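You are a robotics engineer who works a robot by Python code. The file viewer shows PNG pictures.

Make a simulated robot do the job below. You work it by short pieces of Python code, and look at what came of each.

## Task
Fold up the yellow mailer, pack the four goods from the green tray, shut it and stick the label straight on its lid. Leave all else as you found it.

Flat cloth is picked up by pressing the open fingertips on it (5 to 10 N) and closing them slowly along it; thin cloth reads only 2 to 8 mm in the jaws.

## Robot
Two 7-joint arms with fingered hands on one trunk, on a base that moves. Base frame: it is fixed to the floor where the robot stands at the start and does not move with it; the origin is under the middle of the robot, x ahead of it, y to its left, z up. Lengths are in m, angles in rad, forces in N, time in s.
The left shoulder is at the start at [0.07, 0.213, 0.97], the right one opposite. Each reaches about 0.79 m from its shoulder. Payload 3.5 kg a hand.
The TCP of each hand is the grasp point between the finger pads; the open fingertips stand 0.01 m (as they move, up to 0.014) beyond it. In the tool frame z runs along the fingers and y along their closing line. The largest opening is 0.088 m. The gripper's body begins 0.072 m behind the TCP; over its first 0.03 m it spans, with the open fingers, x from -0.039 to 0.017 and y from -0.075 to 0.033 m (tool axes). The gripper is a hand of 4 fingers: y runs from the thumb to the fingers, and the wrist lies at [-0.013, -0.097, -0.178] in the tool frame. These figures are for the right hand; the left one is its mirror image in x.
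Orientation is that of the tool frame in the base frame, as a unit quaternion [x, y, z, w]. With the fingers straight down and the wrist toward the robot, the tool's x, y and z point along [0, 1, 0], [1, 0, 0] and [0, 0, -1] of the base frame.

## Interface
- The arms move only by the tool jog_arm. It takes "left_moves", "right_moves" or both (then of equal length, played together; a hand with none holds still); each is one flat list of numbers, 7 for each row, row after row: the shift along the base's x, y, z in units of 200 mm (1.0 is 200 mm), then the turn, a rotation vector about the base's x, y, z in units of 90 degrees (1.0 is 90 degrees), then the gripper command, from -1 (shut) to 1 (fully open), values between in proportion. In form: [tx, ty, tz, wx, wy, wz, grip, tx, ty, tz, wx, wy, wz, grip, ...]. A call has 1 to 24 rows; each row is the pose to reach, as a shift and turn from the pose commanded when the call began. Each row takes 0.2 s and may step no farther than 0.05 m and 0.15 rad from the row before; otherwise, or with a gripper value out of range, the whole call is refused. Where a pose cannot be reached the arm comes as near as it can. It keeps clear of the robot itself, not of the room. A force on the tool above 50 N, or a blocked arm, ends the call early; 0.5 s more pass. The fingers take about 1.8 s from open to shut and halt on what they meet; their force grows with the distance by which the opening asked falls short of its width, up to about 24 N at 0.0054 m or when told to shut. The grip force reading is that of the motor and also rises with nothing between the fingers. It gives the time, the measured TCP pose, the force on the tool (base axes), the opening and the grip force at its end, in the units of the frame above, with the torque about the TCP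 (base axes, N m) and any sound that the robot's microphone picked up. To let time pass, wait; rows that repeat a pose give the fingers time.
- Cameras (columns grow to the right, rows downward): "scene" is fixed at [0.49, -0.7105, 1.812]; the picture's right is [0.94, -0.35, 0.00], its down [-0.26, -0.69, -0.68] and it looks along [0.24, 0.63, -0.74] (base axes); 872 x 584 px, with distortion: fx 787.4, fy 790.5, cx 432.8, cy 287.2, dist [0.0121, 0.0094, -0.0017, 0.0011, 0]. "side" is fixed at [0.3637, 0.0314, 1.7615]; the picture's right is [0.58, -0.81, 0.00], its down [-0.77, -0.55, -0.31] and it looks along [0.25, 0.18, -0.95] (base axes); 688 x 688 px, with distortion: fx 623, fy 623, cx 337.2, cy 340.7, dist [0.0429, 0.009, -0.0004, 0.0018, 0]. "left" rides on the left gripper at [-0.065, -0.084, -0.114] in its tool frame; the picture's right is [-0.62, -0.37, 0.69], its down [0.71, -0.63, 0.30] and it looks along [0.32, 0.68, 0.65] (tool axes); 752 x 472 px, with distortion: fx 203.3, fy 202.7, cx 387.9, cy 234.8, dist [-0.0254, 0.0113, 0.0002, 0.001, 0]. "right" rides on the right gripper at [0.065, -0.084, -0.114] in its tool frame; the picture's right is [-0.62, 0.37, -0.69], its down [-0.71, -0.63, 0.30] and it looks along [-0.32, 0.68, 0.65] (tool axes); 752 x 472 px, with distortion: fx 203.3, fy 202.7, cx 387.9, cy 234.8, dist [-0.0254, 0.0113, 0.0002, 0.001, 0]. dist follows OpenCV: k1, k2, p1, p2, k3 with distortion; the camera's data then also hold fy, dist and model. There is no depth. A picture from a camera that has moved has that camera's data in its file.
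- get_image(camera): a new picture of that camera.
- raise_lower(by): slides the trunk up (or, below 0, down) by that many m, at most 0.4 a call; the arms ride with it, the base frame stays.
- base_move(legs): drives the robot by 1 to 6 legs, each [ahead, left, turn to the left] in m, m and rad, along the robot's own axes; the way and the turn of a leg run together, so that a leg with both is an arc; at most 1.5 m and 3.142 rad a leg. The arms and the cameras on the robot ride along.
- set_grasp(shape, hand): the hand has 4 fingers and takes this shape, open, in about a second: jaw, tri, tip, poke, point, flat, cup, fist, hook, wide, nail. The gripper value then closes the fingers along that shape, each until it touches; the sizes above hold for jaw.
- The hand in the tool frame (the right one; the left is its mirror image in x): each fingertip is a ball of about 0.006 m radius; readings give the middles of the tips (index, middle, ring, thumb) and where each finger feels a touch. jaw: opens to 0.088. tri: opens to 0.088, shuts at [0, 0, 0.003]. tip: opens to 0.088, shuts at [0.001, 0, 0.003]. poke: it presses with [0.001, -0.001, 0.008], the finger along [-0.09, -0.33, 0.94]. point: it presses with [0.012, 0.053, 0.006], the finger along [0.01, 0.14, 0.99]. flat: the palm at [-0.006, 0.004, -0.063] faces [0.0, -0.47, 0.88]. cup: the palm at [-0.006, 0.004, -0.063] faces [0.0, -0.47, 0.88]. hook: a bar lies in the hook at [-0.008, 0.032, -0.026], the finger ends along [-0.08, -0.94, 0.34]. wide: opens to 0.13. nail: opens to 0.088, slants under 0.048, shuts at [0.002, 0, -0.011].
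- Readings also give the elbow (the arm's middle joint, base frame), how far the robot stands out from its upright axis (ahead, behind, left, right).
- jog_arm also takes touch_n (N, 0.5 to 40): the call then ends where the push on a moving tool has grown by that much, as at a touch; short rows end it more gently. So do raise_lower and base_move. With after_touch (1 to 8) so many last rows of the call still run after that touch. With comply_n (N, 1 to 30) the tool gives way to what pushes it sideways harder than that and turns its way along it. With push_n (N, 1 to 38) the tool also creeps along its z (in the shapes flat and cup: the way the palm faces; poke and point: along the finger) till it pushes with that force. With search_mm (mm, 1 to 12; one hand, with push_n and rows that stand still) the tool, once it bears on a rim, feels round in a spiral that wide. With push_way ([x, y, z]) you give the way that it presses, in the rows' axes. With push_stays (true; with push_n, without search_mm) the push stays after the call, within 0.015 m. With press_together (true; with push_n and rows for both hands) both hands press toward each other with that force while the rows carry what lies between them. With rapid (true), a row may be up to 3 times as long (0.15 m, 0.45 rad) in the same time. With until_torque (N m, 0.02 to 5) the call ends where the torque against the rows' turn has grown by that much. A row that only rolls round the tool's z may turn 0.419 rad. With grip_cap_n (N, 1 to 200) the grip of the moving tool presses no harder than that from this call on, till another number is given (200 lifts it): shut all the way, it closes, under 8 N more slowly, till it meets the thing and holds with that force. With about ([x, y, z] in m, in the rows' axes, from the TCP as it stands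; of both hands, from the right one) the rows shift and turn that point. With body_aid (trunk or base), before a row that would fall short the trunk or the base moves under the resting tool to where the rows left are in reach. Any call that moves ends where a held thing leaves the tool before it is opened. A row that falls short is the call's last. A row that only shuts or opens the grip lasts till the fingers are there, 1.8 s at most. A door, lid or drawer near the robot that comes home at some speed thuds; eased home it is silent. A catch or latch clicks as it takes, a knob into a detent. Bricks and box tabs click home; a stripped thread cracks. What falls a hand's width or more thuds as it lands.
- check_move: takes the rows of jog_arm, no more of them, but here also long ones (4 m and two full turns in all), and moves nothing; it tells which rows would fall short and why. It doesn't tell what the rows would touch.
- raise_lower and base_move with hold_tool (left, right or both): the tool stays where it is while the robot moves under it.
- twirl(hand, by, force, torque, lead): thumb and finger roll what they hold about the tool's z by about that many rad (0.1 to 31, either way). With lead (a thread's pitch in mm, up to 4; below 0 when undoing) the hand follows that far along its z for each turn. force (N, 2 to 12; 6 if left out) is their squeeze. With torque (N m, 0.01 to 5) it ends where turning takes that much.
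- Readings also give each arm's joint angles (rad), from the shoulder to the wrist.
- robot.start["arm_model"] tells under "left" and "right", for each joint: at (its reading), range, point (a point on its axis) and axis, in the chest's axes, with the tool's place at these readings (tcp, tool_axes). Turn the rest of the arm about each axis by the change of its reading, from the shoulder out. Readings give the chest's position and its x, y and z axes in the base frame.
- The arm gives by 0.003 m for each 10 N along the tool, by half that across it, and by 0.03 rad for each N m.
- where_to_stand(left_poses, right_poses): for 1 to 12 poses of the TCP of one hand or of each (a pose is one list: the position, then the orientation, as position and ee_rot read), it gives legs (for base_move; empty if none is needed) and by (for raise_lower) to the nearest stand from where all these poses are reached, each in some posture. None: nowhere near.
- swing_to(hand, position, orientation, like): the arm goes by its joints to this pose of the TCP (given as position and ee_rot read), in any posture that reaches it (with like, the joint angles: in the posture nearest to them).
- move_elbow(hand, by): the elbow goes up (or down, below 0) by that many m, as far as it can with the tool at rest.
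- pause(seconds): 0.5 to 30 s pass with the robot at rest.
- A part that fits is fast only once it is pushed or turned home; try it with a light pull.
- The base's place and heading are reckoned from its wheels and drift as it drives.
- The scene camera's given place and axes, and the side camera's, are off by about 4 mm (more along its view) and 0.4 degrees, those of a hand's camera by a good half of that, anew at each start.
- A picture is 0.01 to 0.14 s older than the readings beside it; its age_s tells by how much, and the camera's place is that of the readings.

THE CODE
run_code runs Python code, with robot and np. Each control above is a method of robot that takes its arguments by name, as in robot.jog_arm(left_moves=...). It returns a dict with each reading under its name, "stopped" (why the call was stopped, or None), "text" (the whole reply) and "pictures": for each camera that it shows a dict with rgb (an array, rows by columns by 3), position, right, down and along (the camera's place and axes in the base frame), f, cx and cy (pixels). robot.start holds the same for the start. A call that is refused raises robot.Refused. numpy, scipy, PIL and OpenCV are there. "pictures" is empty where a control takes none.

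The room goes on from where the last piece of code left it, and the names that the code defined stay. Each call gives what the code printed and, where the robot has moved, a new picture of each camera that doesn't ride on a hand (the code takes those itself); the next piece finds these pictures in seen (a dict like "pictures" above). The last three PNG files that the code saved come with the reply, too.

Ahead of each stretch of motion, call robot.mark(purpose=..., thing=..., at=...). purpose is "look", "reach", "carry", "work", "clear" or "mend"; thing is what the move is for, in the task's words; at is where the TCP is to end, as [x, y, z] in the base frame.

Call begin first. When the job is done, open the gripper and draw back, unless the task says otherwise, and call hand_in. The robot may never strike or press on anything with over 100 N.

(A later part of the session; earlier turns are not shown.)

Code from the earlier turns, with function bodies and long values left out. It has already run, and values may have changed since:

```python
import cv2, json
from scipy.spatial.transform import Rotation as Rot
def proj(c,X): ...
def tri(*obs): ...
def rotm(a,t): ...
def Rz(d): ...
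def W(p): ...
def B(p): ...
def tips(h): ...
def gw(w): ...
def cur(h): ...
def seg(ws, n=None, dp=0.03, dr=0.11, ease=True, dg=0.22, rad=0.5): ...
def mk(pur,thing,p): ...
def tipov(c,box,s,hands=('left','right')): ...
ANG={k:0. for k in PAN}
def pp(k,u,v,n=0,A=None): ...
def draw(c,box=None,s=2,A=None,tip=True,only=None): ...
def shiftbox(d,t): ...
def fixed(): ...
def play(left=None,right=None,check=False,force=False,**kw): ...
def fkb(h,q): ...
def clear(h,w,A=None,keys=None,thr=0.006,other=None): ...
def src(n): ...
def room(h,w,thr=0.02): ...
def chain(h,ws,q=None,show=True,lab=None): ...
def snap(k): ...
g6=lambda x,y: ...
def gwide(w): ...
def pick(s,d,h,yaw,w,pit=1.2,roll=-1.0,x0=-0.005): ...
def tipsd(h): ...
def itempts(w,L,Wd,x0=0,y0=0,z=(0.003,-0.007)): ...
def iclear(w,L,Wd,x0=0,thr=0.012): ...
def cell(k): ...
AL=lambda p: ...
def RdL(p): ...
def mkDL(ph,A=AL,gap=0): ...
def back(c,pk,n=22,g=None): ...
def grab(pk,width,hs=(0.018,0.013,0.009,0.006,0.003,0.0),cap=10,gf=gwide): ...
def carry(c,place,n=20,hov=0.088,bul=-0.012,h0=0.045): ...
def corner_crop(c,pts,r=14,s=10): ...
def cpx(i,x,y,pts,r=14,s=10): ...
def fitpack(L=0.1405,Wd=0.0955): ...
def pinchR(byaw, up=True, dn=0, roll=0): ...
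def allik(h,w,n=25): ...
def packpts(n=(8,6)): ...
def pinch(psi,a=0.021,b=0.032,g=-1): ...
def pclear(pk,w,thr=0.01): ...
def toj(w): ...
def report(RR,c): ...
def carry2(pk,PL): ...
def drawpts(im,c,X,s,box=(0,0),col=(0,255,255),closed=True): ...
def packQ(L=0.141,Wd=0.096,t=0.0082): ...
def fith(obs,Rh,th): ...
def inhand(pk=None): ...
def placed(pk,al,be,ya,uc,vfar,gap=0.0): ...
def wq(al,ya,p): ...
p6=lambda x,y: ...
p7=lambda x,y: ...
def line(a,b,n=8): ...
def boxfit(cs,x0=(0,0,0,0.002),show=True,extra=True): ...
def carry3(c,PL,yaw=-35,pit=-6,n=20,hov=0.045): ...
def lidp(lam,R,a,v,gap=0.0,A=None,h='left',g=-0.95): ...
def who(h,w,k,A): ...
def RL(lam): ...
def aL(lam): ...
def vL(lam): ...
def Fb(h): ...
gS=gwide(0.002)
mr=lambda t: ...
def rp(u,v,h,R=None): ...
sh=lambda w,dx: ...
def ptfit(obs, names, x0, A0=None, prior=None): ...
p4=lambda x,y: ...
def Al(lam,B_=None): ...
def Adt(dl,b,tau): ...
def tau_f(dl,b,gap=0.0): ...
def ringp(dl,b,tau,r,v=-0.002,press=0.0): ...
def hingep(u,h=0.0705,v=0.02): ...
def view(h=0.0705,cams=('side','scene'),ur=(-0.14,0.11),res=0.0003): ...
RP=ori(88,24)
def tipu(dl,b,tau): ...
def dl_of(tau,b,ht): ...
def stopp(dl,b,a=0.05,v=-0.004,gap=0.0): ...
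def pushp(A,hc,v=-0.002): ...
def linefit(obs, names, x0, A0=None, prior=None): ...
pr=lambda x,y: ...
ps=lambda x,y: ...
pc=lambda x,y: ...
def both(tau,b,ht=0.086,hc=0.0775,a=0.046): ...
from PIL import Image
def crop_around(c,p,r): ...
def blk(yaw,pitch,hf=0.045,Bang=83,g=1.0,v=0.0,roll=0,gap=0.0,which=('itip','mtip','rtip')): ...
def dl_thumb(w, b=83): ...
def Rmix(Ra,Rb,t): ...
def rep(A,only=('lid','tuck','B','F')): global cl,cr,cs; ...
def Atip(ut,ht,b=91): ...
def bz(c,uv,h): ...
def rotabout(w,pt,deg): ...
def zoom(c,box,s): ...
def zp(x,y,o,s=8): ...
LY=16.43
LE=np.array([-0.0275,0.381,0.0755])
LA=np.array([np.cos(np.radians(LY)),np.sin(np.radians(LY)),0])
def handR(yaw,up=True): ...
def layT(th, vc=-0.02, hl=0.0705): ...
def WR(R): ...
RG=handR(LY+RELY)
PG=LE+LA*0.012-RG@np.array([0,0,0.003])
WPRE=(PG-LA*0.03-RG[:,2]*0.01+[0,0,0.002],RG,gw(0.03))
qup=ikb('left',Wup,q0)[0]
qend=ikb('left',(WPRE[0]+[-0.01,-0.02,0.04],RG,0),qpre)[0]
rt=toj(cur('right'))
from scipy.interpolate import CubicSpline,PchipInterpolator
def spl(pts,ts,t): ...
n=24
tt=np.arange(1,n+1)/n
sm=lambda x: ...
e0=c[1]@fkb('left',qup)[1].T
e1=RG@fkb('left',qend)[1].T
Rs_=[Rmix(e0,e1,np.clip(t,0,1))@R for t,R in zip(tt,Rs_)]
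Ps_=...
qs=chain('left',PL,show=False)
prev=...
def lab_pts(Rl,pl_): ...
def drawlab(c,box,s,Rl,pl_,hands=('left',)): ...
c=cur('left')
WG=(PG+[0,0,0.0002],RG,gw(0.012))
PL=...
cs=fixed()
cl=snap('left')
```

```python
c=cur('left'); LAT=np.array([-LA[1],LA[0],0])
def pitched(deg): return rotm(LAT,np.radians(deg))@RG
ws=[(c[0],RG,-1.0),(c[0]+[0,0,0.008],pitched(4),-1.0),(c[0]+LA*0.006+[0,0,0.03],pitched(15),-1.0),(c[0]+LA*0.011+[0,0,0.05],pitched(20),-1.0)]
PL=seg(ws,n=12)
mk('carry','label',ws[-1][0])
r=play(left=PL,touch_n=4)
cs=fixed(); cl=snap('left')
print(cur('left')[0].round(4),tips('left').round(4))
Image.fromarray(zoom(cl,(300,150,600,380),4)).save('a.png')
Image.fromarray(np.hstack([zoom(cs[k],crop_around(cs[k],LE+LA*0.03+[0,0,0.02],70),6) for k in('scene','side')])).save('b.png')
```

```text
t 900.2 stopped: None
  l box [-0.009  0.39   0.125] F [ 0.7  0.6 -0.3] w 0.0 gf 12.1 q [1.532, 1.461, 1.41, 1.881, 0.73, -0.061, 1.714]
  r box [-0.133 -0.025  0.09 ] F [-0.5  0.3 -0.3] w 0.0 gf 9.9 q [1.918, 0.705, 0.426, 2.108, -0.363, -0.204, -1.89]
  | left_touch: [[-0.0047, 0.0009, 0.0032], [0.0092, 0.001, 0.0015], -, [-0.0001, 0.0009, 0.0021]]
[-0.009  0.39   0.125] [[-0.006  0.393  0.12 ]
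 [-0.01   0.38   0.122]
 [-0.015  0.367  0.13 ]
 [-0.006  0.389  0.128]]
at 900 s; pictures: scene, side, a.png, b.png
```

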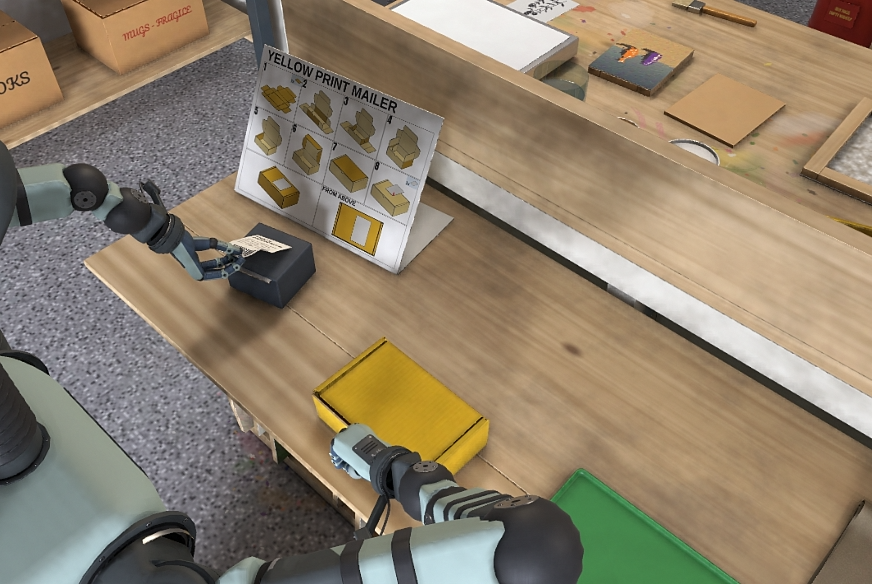

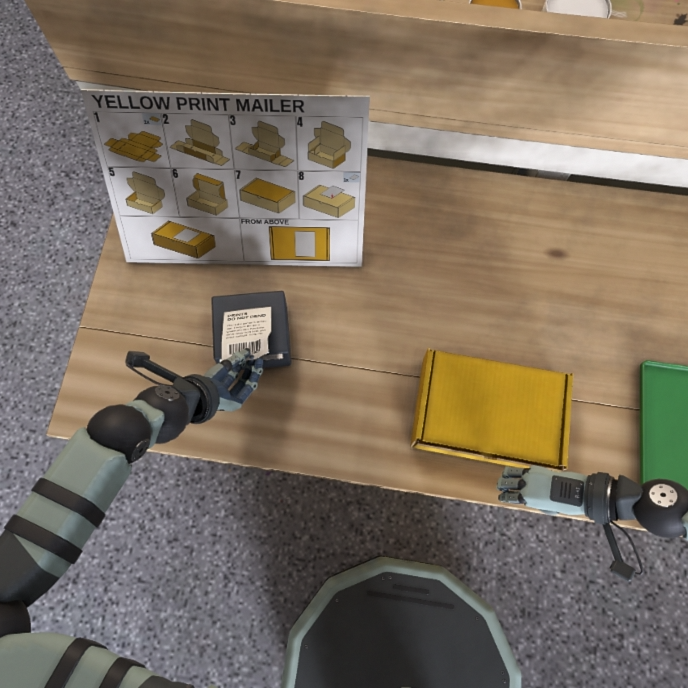

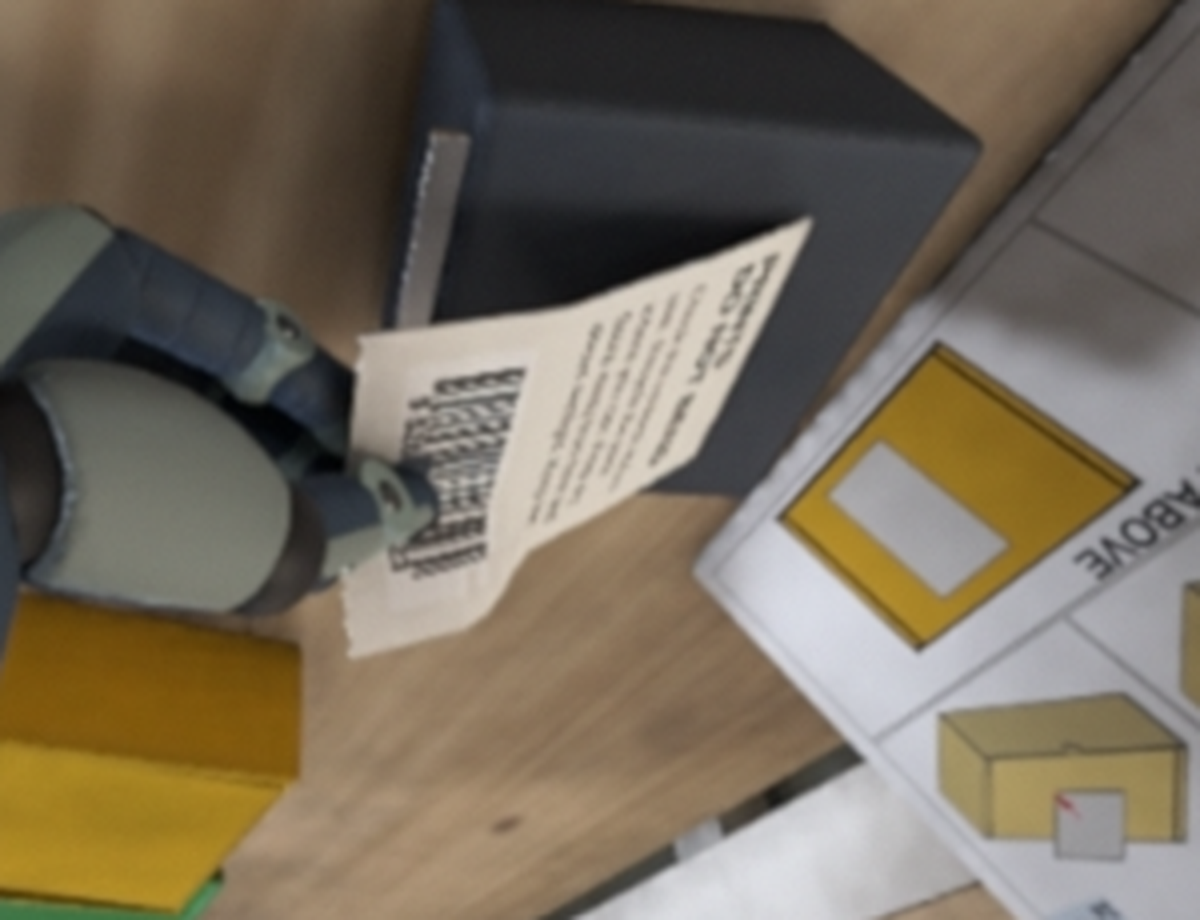

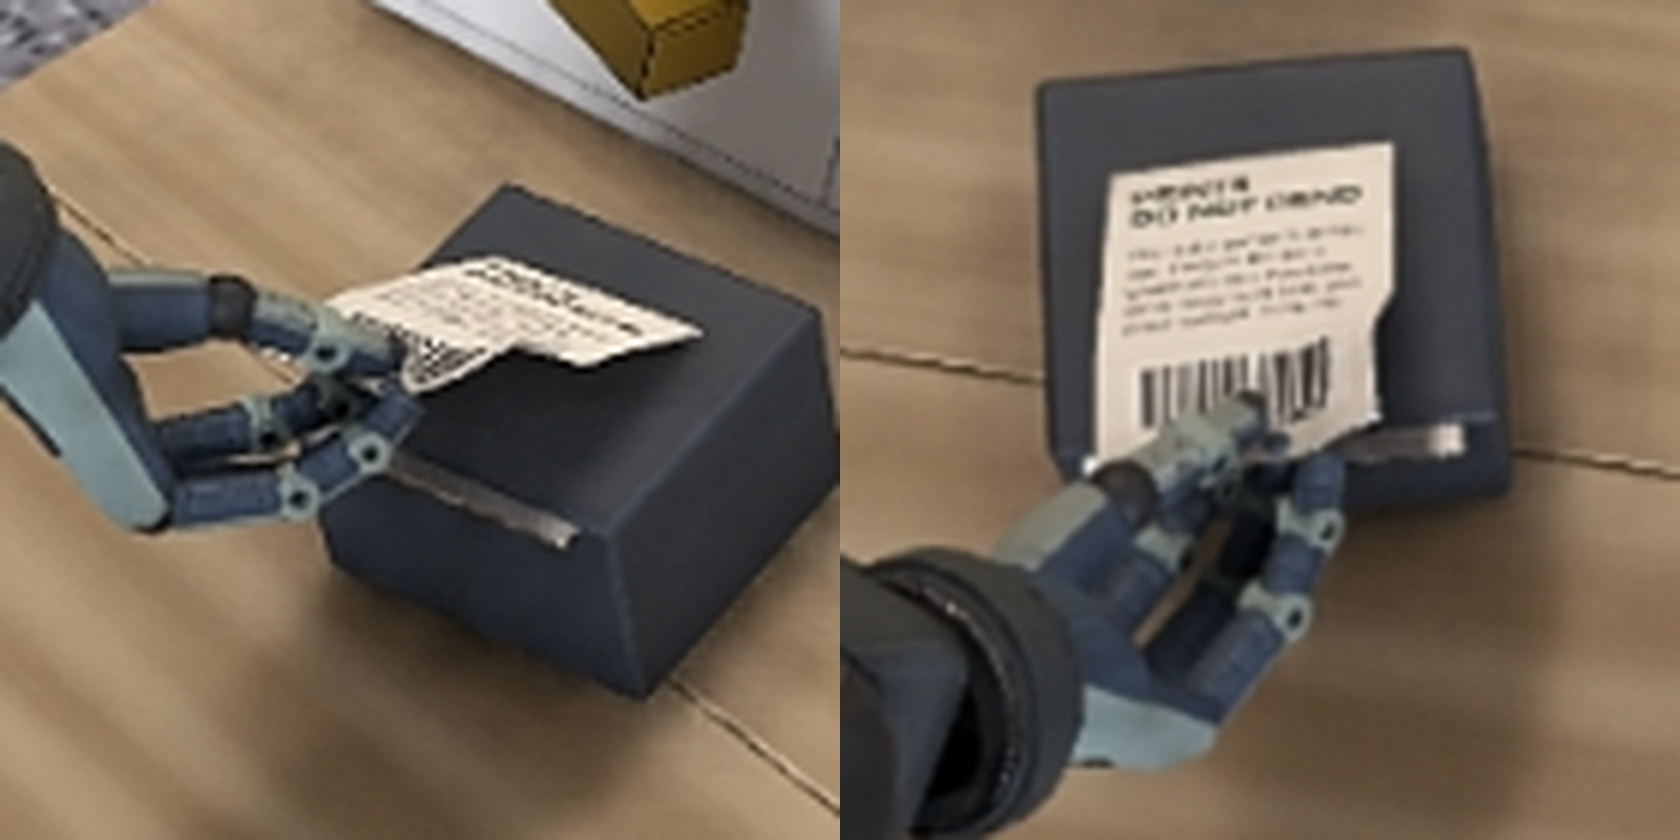

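```python
o_sc=crop_around(cs['scene'],LE+LA*0.03+[0,0,0.02],70)[:2]; o_si=crop_around(cs['side'],LE+LA*0.03+[0,0,0.02],70)[:2]
def T3(l=None,si=None,sn=None):
    ob=[]
    if l: ob.append((cl,zp(*l,(300,150),4)))
    if si: ob.append((cs['side'],zp(si[0]-840,si[1],o_si,6)))
    if sn: ob.append((cs['scene'],zp(*sn,o_sc,6)))
    X,e=tri(*ob); return B(X),e
pts={'farL':T3((810,217),(1110,177),(492,256)),'farR':T3((692,460),(1393,143),(703,332)),'k2R':T3((527,553),(1393,292),(578,368)),'k1R':T3((487,615),(1372,335),(518,346)),'nearR':T3((352,657),(1380,420),(420,390)),'nearL':T3((358,337),(1092,472)),'kL':T3((575,303),(1096,335))}
for k,(p,e) in pts.items(): print(k,p.round(4),(Rz(LY).T@(p-LE)).round(4),e)
print('tcp',(Rz(LY).T@(cur('left')[0]-LE)).round(4), [(Rz(LY).T@(t-LE)).round(4).tolist() for t in tips('left')])
```

```text
farL [0.068 0.451 0.075] [ 0.112  0.04  -0.   ] [0.0003, 0.0006, 0.0004]
farR [0.092 0.378 0.078] [ 0.114 -0.037  0.002] [0.0008, 0.0006, 0.0003]
k2R [0.04  0.363 0.11 ] [ 0.059 -0.037  0.035] [0.0014, 0.0007, 0.0007]
k1R [0.023 0.363 0.13 ] [ 0.043 -0.031  0.054] [0.0032, 0.0027, 0.0007]
nearR [-0.007  0.356  0.142] [ 0.013 -0.03   0.066] [0.0038, 0.0043, 0.0066]
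nearL [-0.028  0.423  0.126] [0.012 0.04  0.05 ] [0.0012, 0.0012]
kL [0.011 0.433 0.112] [0.052 0.039 0.036] [0.0019, 0.0019]
tcp [0.021 0.003 0.05 ] [[0.0238, 0.0055, 0.0446], [0.0166, -0.006, 0.0466], [0.0082, -0.0166, 0.0547], [0.0225, 0.0016, 0.0524]]
at 900 s; pictures: none, as the robot has not moved
```

```python
c=cur('left')
ws=[(c[0],pitched(20),-1.0),(c[0]+LA*0.004+[0,0,0.022],pitched(18),-1.0),(c[0]+LA*0.0-LAT*0.015+[0,0,0.04],pitched(14),-1.0)]
mk('carry','label',ws[-1][0])
r=play(left=seg(ws,n=8),touch_n=4)
cs=fixed(); cl=snap('left')
print(cur('left')[0].round(4),tips('left').round(4))
ctr=cur('left')[0]+LA*0.04-[0,0,0.02]
o_sc=crop_around(cs['scene'],ctr,70)[:2]; o_si=crop_around(cs['side'],ctr,70)[:2]
Image.fromarray(zoom(cl,(300,150,600,380),4)).save('a.png')
Image.fromarray(np.hstack([zoom(cs[k],crop_around(cs[k],ctr,70),6) for k in('scene','side')])).save('b.png')
```

```text
t 902.5 stopped: None
  l box [-0.004  0.375  0.166] F [ 0.5 -0.8 -0.2] w 0.0 gf 12.4 q [1.595, 1.494, 1.443, 1.997, 0.747, 0.031, 1.749]
  r box [-0.133 -0.025  0.09 ] F [ 0.1 -0.5  0. ] w 0.0 gf 10.2 q [1.918, 0.705, 0.426, 2.108, -0.363, -0.204, -1.89]
  | left_touch: [[-0.005, 0.0012, 0.0025], [0.0096, 0.0011, 0.002], -, [-0.0002, 0.0019, 0.002]]
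[-0.004  0.375  0.166] [[-0.001  0.379  0.161]
 [-0.005  0.365  0.163]
 [-0.011  0.353  0.17 ]
 [-0.002  0.374  0.169]]
at 902 s; pictures: scene, side, a.png, b.png
```

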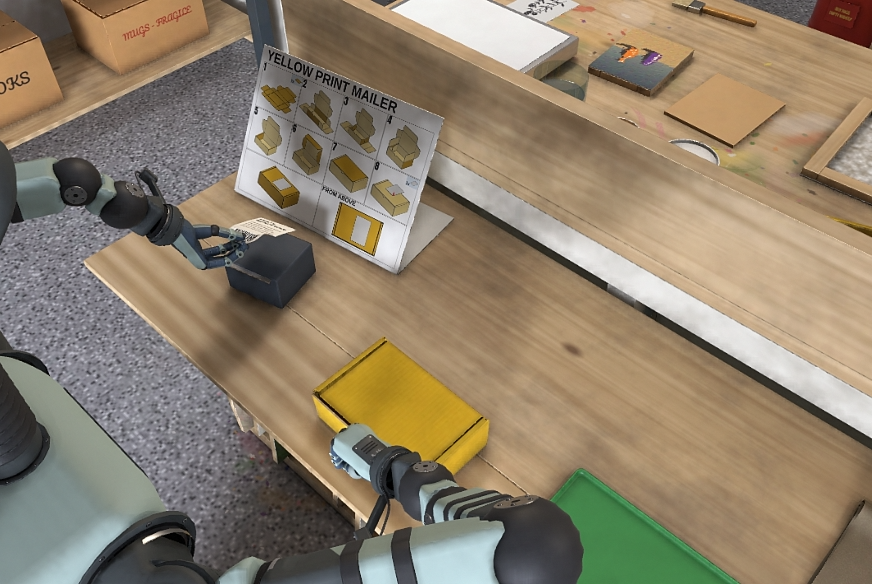

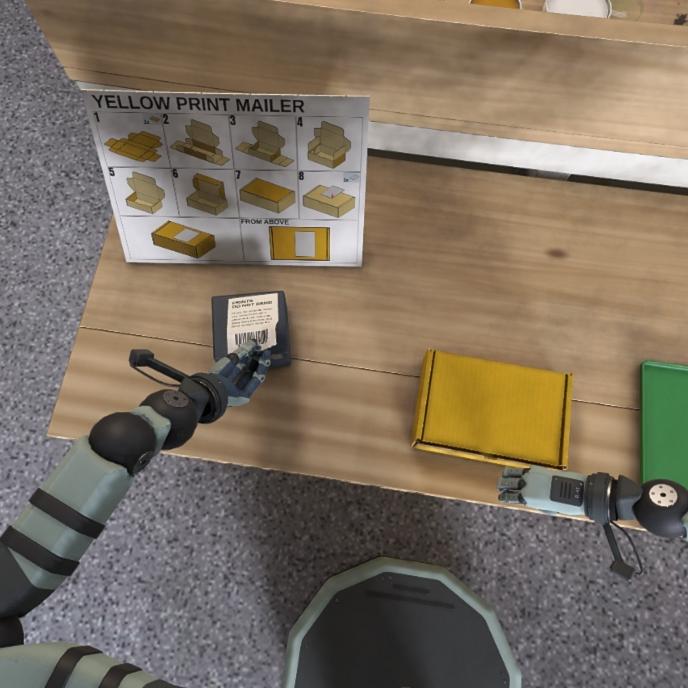

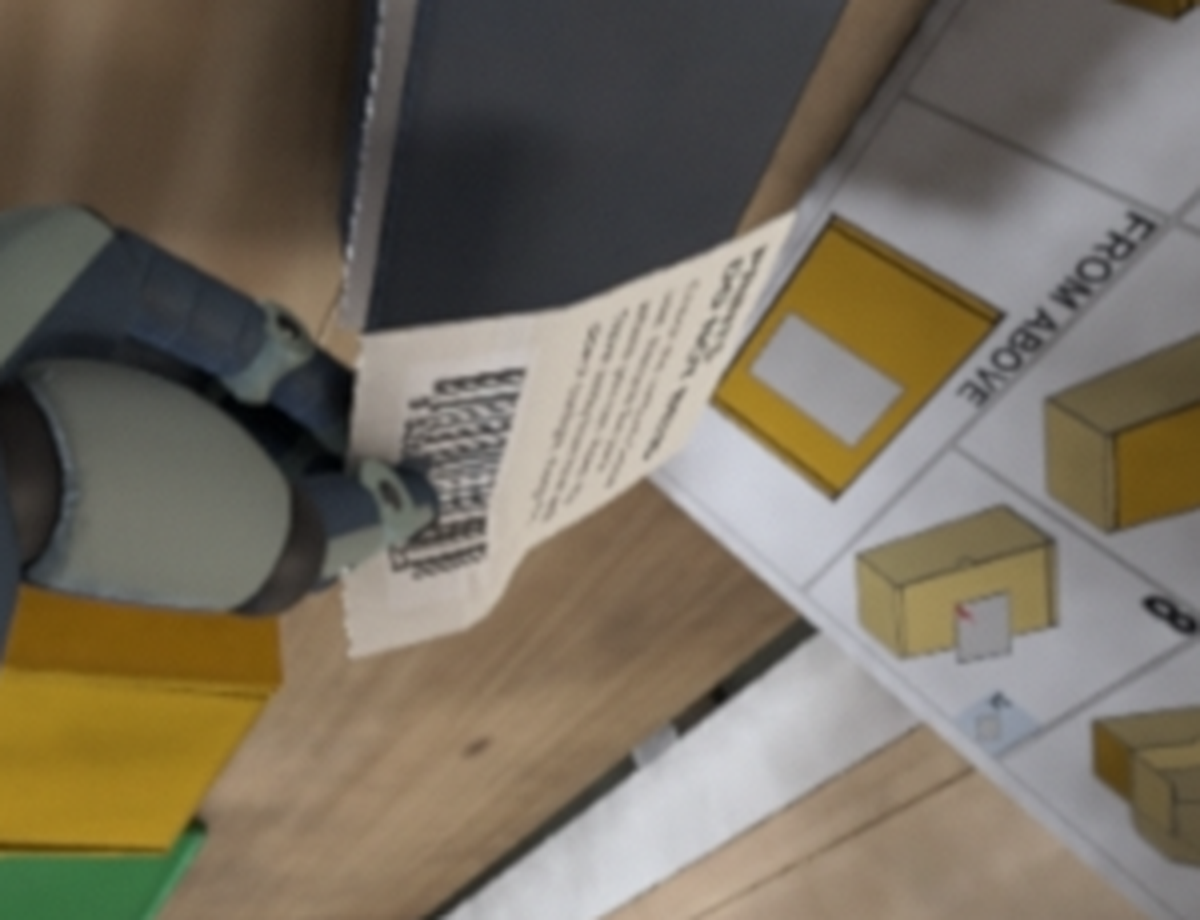

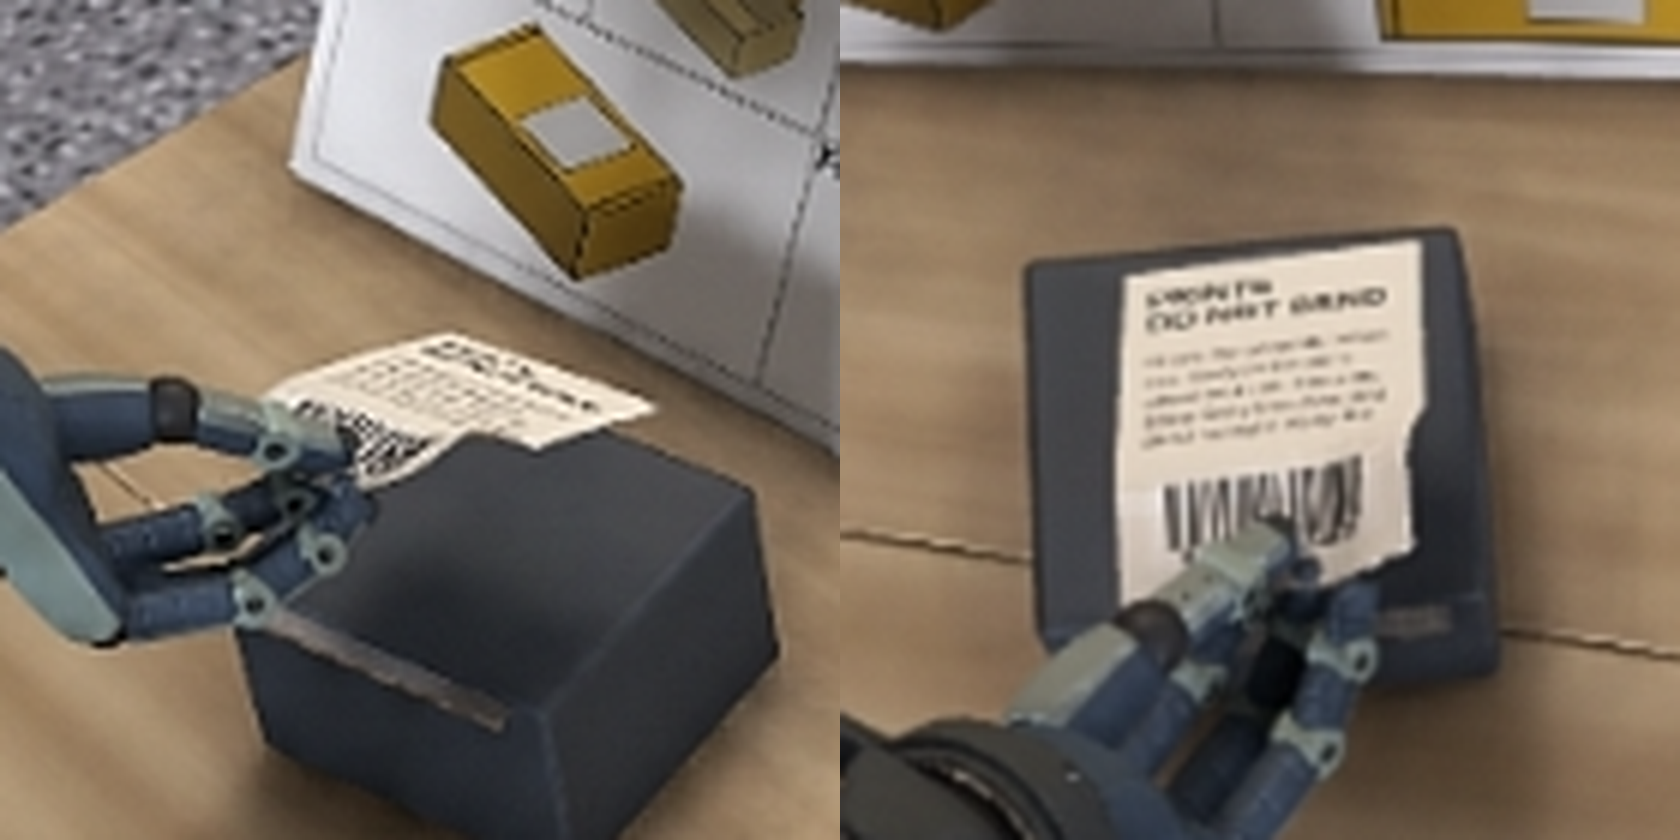

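```python
pts={'farL':T3((795,211),(1122,277),(447,334)),'farR':T3((682,447),(1422,238),(658,406)),'k2R':T3((527,551),(1426,405),(535,450)),'k1R':T3((470,627),(1408,470)),'nearR':T3((352,657),(1416,549)),'nearL':T3((358,337),(1120,612)),'kL':T3((575,304),(1119,440))}
wl=cur('left')
for k,(p,e) in pts.items(): print(k,p.round(4),(Rz(LY).T@(p-wl[0])).round(4),e)
d=pts['farL'][0]-pts['farR'][0]; print('far edge',np.linalg.norm(d),np.degrees(np.arctan2(-d[0],d[1])),np.degrees(np.arcsin(d[2]/np.linalg.norm(d))))
d=pts['farR'][0]-pts['k2R'][0]; print('right edge',np.linalg.norm(d),np.degrees(np.arctan2(d[1],d[0])),np.degrees(np.arcsin(d[2]/np.linalg.norm(d))))
d=pts['farL'][0]-pts['kL'][0]; print('left edge',np.linalg.norm(d),np.degrees(np.arctan2(d[1],d[0])),np.degrees(np.arcsin(d[2]/np.linalg.norm(d))))
src('bortho'); src('ortho')
Image.fromarray(view(0.068,ur=(-0.10,0.10),res=0.0003)).save('a.png')
```

```text
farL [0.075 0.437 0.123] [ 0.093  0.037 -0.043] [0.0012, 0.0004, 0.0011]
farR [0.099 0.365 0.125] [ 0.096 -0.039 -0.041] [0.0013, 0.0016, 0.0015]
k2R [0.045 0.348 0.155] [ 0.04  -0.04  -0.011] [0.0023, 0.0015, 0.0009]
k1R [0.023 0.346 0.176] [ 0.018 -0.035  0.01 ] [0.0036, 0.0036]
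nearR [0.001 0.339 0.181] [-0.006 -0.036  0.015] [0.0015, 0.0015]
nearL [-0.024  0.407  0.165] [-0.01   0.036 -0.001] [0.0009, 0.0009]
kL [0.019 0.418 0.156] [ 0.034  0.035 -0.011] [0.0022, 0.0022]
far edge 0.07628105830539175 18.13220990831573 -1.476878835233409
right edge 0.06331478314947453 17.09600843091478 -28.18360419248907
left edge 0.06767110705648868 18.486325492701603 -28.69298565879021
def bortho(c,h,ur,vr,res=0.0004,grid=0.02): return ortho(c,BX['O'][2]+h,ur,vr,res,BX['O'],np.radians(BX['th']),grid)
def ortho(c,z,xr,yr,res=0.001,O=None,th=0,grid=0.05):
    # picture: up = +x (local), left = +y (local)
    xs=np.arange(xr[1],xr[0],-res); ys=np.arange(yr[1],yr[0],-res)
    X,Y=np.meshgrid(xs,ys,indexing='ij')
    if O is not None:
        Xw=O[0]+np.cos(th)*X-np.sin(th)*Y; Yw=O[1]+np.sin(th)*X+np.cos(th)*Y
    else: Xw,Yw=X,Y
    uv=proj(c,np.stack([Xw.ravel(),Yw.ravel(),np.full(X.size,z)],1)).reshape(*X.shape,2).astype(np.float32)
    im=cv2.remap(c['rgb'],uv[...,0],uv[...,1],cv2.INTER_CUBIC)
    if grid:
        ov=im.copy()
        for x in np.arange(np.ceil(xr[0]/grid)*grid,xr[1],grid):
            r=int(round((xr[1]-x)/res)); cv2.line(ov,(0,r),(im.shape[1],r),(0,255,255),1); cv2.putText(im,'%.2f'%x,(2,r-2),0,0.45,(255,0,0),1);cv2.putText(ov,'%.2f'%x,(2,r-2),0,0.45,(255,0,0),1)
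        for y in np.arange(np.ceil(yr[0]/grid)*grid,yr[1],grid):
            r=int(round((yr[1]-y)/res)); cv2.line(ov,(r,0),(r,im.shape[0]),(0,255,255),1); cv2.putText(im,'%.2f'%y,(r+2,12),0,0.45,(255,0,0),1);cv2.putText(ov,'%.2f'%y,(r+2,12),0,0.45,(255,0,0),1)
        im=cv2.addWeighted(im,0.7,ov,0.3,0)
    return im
at 902 s; pictures: a.png
```

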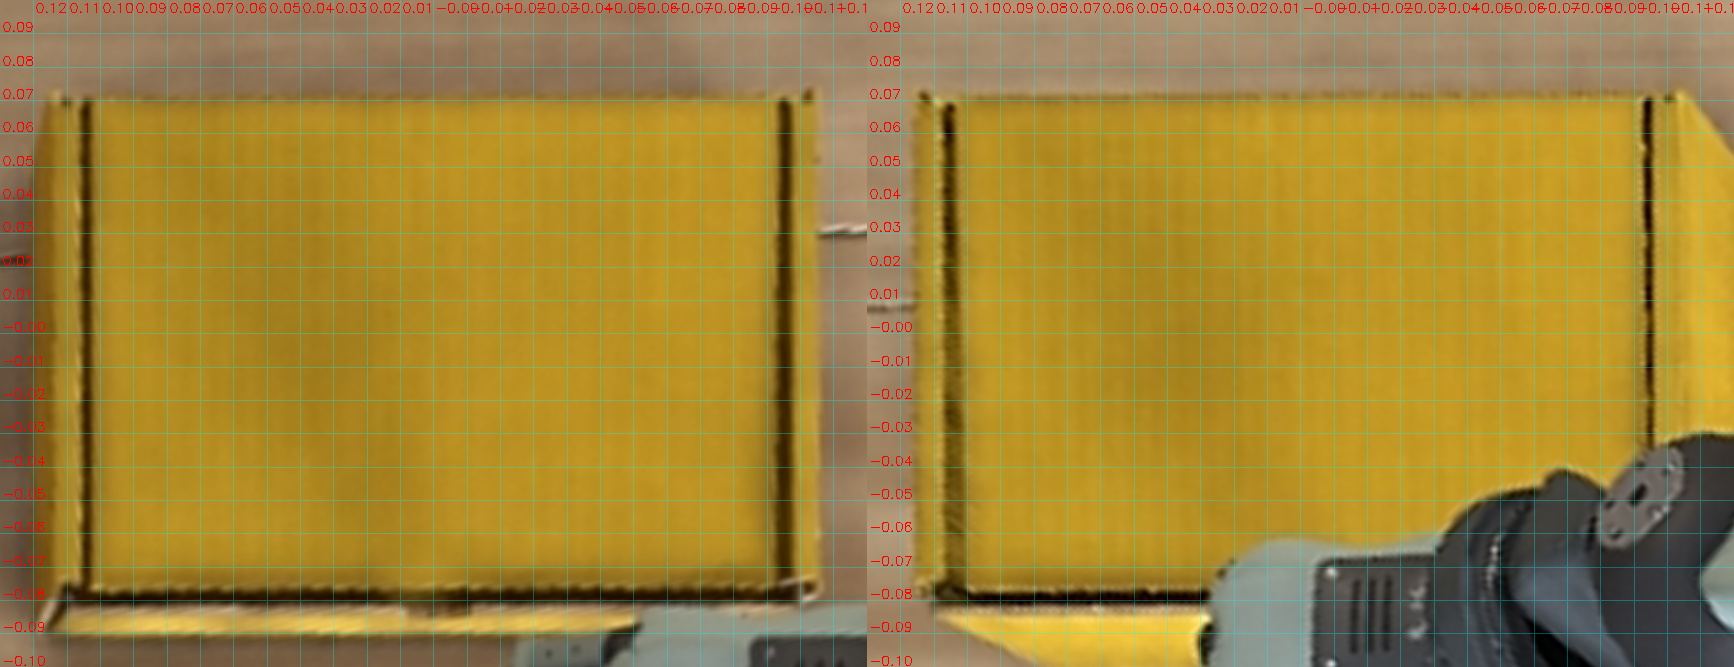

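```python
far0=(pts['farL'][0]+pts['farR'][0])/2-wl[0]
shiftbox((-0.003,0),0); wl=cur('left')
ANG.update({'B':91,'lid':91,'tuck':88,'F':85.7})
print(pp('lid',0.1425,0,-0.001),pp('lid',0.2865,0,-0.001))
def hl(u): return 0.0672+0.033*u
Rfix=rotm([0,1,0],np.radians(4))@rotm([1,0,0],np.radians(1.5))@Rz(-18.0)
RLAY=Rfix@wl[1]; off=Rfix@far0; print('far offset',off.round(4))
VC=-0.020; UF=0.0565
# TCP when the label is flat from the far edge to the middle
for dh in(0.03,0.032,0.034,0.036):
    w=(np.array([UF-0.093,VC-off[1],hl(-0.04)+dh]),RLAY,gw(0.0)); print(dh,clear('left',w,keys=['lid','F'],thr=0.01),clear('left',(w[0],w[1],gw(0.008)),keys=['lid','F'],thr=0.01))
WH=(np.array([UF-0.093,VC-off[1],hl(UF)+0.008-off[2]]),RLAY,-1.0); print(WH[0])
RW=rotm([0,1,0],np.radians(5))@RP
cr_=cur('right'); tR=(tips('right')-cr_[0])@cr_[1]
print('right tips rel',(tR@RW.T).round(4))
def ridx(u,v,h): return (np.array([u,v,h])-RW@tR[0],RW,gS)
RH=ridx(0.045,-0.06,0.112)
PRr=seg([(cr_[0],RP,gS),(cr_[0]+[0.02,-0.02,0.025],RP,gS),RH],n=14)
PLl=seg([(wl[0],wl[1],-1.0),(np.array([-0.03,0.2,0.165]),Rmix(wl[1],RLAY,0.5),-1.0),(WH[0]+[0,0.04,0.022],RLAY,-1.0),WH],n=22)
qs=chain('left',PLl,show=False)
for i,(w,q) in enumerate(zip(PLl,qs)):
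    wr=toj(PRr[min(i,13)]); fe=w[0]+w[1]@wl[1].T@far0
    print(w[0].round(3),fe.round(3),np.round(q,2),clear('left',w,keys=['lid','F','oL'],thr=0.015,other=wr),clear('right',wr,keys=['lid','F','oR','tR'],thr=0.015))
play(left=PLl,right=PRr,check=True)
```

```text
box now {'O': array([ 0.681, -0.055,  0.738]), 'th': np.float64(25.13614791994076)}
[0.073 0.    0.07 ] [-0.071  0.     0.065]
far offset [ 0.091 -0.002 -0.049]
0.03 ['lid:mpip -2', 'F:mpip -1'] ['lid:mpip -3', 'F:mpip -2']
0.032 ['lid:mpip 0', 'F:mpip 0'] ['lid:mpip -1', 'F:mpip -1']
0.034 ['lid:mpip 2', 'F:mpip 1'] ['lid:mpip 1', 'F:mpip 0']
0.036 ['lid:mpip 4', 'F:mpip 3'] ['lid:mpip 3', 'F:mpip 2']
[-0.036 -0.018  0.126]
right tips rel [[-0.005  0.005 -0.002]
 [ 0.009  0.004 -0.003]
 [ 0.023  0.001 -0.002]
 [ 0.001 -0.002 -0.002]]
[-0.003  0.365  0.166] [0.088 0.39  0.124] [1.73 1.48 1.3  2.02 0.73 0.04 1.77] [] []
[-0.005  0.353  0.166] [0.087 0.377 0.124] [1.79 1.46 1.23 2.05 0.72 0.06 1.79] [] []
[-0.007  0.339  0.166] [0.084 0.362 0.123] [1.82 1.45 1.19 2.08 0.72 0.09 1.82] [] []
[-0.01   0.323  0.166] [0.082 0.345 0.123] [1.83 1.42 1.18 2.11 0.72 0.11 1.85] [] []
[-0.013  0.306  0.166] [0.079 0.326 0.122] [1.84 1.4  1.17 2.15 0.72 0.14 1.89] [] []
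[-0.016  0.287  0.166] [0.076 0.306 0.122] [1.84 1.36 1.16 2.18 0.72 0.17 1.93] [] []
[-0.019  0.266  0.165] [0.073 0.284 0.121] [1.84 1.32 1.16 2.21 0.72 0.21 1.97] [] []
[-0.023  0.245  0.165] [0.07  0.261 0.121] [1.83 1.27 1.16 2.24 0.72 0.24 2.02] [] []
[-0.026  0.223  0.165] [0.066 0.237 0.12 ] [1.83 1.21 1.17 2.27 0.72 0.28 2.08] [] []
[-0.029  0.2    0.165] [0.063 0.212 0.119] [1.82 1.14 1.17 2.29 0.73 0.31 2.13] [] []
[-0.031  0.177  0.163] [0.062 0.187 0.117] [1.81 1.06 1.18 2.29 0.73 0.34 2.19] [] []
[-0.032  0.153  0.16 ] [0.061 0.162 0.114] [1.79 0.98 1.2  2.29 0.74 0.37 2.24] [] []
[-0.033  0.13   0.158] [0.06  0.137 0.112] [1.77 0.9  1.22 2.28 0.75 0.4  2.28] [] []
[-0.033  0.108  0.156] [0.059 0.112 0.109] [1.74 0.83 1.25 2.26 0.77 0.42 2.33] [] []
[-0.034  0.086  0.154] [0.058 0.089 0.107] [1.72 0.75 1.28 2.24 0.79 0.43 2.36] [] []
[-0.035  0.066  0.152] [0.057 0.067 0.104] [1.7  0.68 1.31 2.22 0.82 0.44 2.39] [] []
[-0.036  0.047  0.15 ] [0.056 0.046 0.102] [1.67 0.62 1.33 2.19 0.84 0.45 2.41] [] []
[-0.036  0.029  0.148] [0.055 0.028 0.099] [1.65 0.56 1.36 2.16 0.86 0.46 2.42] [] []
[-0.036  0.014  0.143] [0.055 0.012 0.094] [1.62 0.51 1.38 2.13 0.88 0.48 2.43] [] []
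[-0.036  0.002  0.136] [ 0.055 -0.     0.088] [1.58 0.47 1.4  2.1  0.89 0.5  2.43] [] []
[-0.036 -0.009  0.131] [ 0.055 -0.011  0.082] [1.55 0.44 1.42 2.07 0.91 0.53 2.43] [] []
[-0.036 -0.018  0.126] [ 0.055 -0.02   0.077] [1.52 0.41 1.44 2.04 0.92 0.55 2.42] [] []
in reach
at 902 s; pictures: scene, side
```

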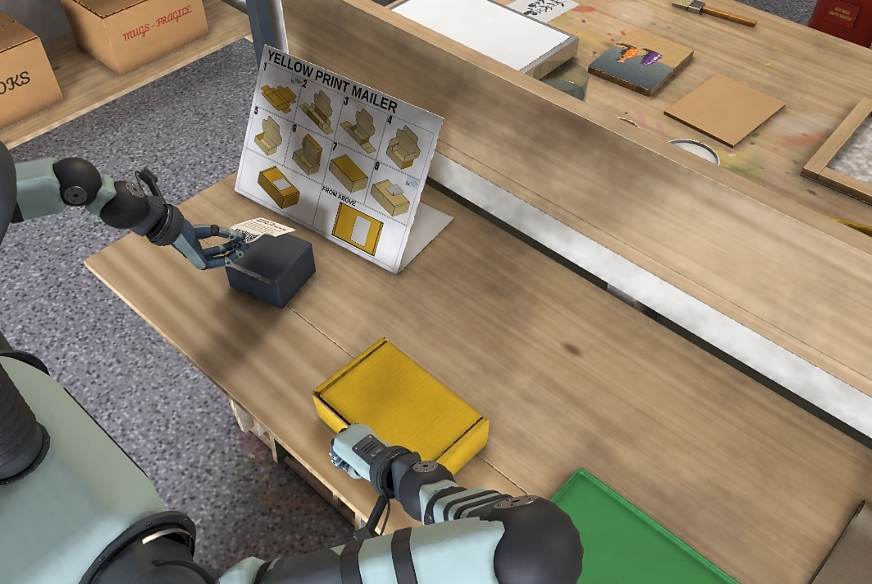

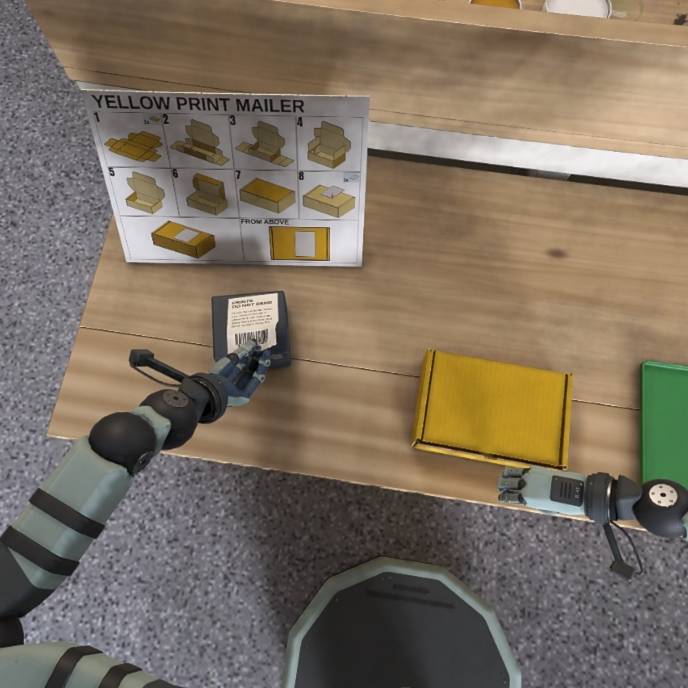

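```python
WH=(WH[0]+[0,0,0.004],RLAY,-1.0); RH=ridx(0.046,-0.066,0.118)
PRr=seg([(cr_[0],RP,gS),(cr_[0]+[0.02,-0.02,0.027],RP,gS),RH],n=15)
PLl=seg([(wl[0],wl[1],-1.0),(np.array([-0.03,0.2,0.165]),Rmix(wl[1],RLAY,0.5),-1.0),(WH[0]+[0,0.04,0.018],RLAY,-1.0),WH],n=22)
mk('carry','label',WH[0])
r=play(left=PLl,right=PRr)
cs=fixed(); cl=snap('left'); cr=snap('right')
print(cur('left')[0].round(4),WH[0].round(4),tips('right').round(4))
ctr=np.array([0,-0.02,0.09])
o_sc=crop_around(cs['scene'],ctr,70)[:2]; o_si=crop_around(cs['side'],ctr,70)[:2]
Image.fromarray(zoom(cl,(300,150,600,380),4)).save('a.png')
Image.fromarray(np.hstack([zoom(cs[k],crop_around(cs[k],ctr,70),6) for k in('scene','side')])).save('b.png')
Image.fromarray(draw(cr,None,2,only=['lid','F'])).save('c.png')
```

```text
t 908.0 stopped: None
  l box [-0.037 -0.019  0.129] F [ 0.1 -1.3 -1.1] w 0.0 gf 12.2 q [1.553, 0.405, 1.421, 2.068, 0.916, 0.545, 2.457]
  r box [ 0.051 -0.072  0.12 ] F [-0.2  0.5 -0.1] w 0.0 gf 10.1 q [1.742, 0.574, 0.667, 1.244, -0.401, -0.86, -1.48]
  | left_touch: [[-0.005, 0.0013, 0.0027], [0.0091, 0.001, 0.0013], -, [-0.0014, -0.0004, 0.0026]]
[-0.037 -0.019  0.129] [-0.036 -0.018  0.13 ] [[ 0.046 -0.067  0.118]
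 [ 0.06  -0.069  0.116]
 [ 0.074 -0.071  0.118]
 [ 0.052 -0.074  0.118]]
at 908 s; pictures: scene, side, a.png, b.png, c.png
```

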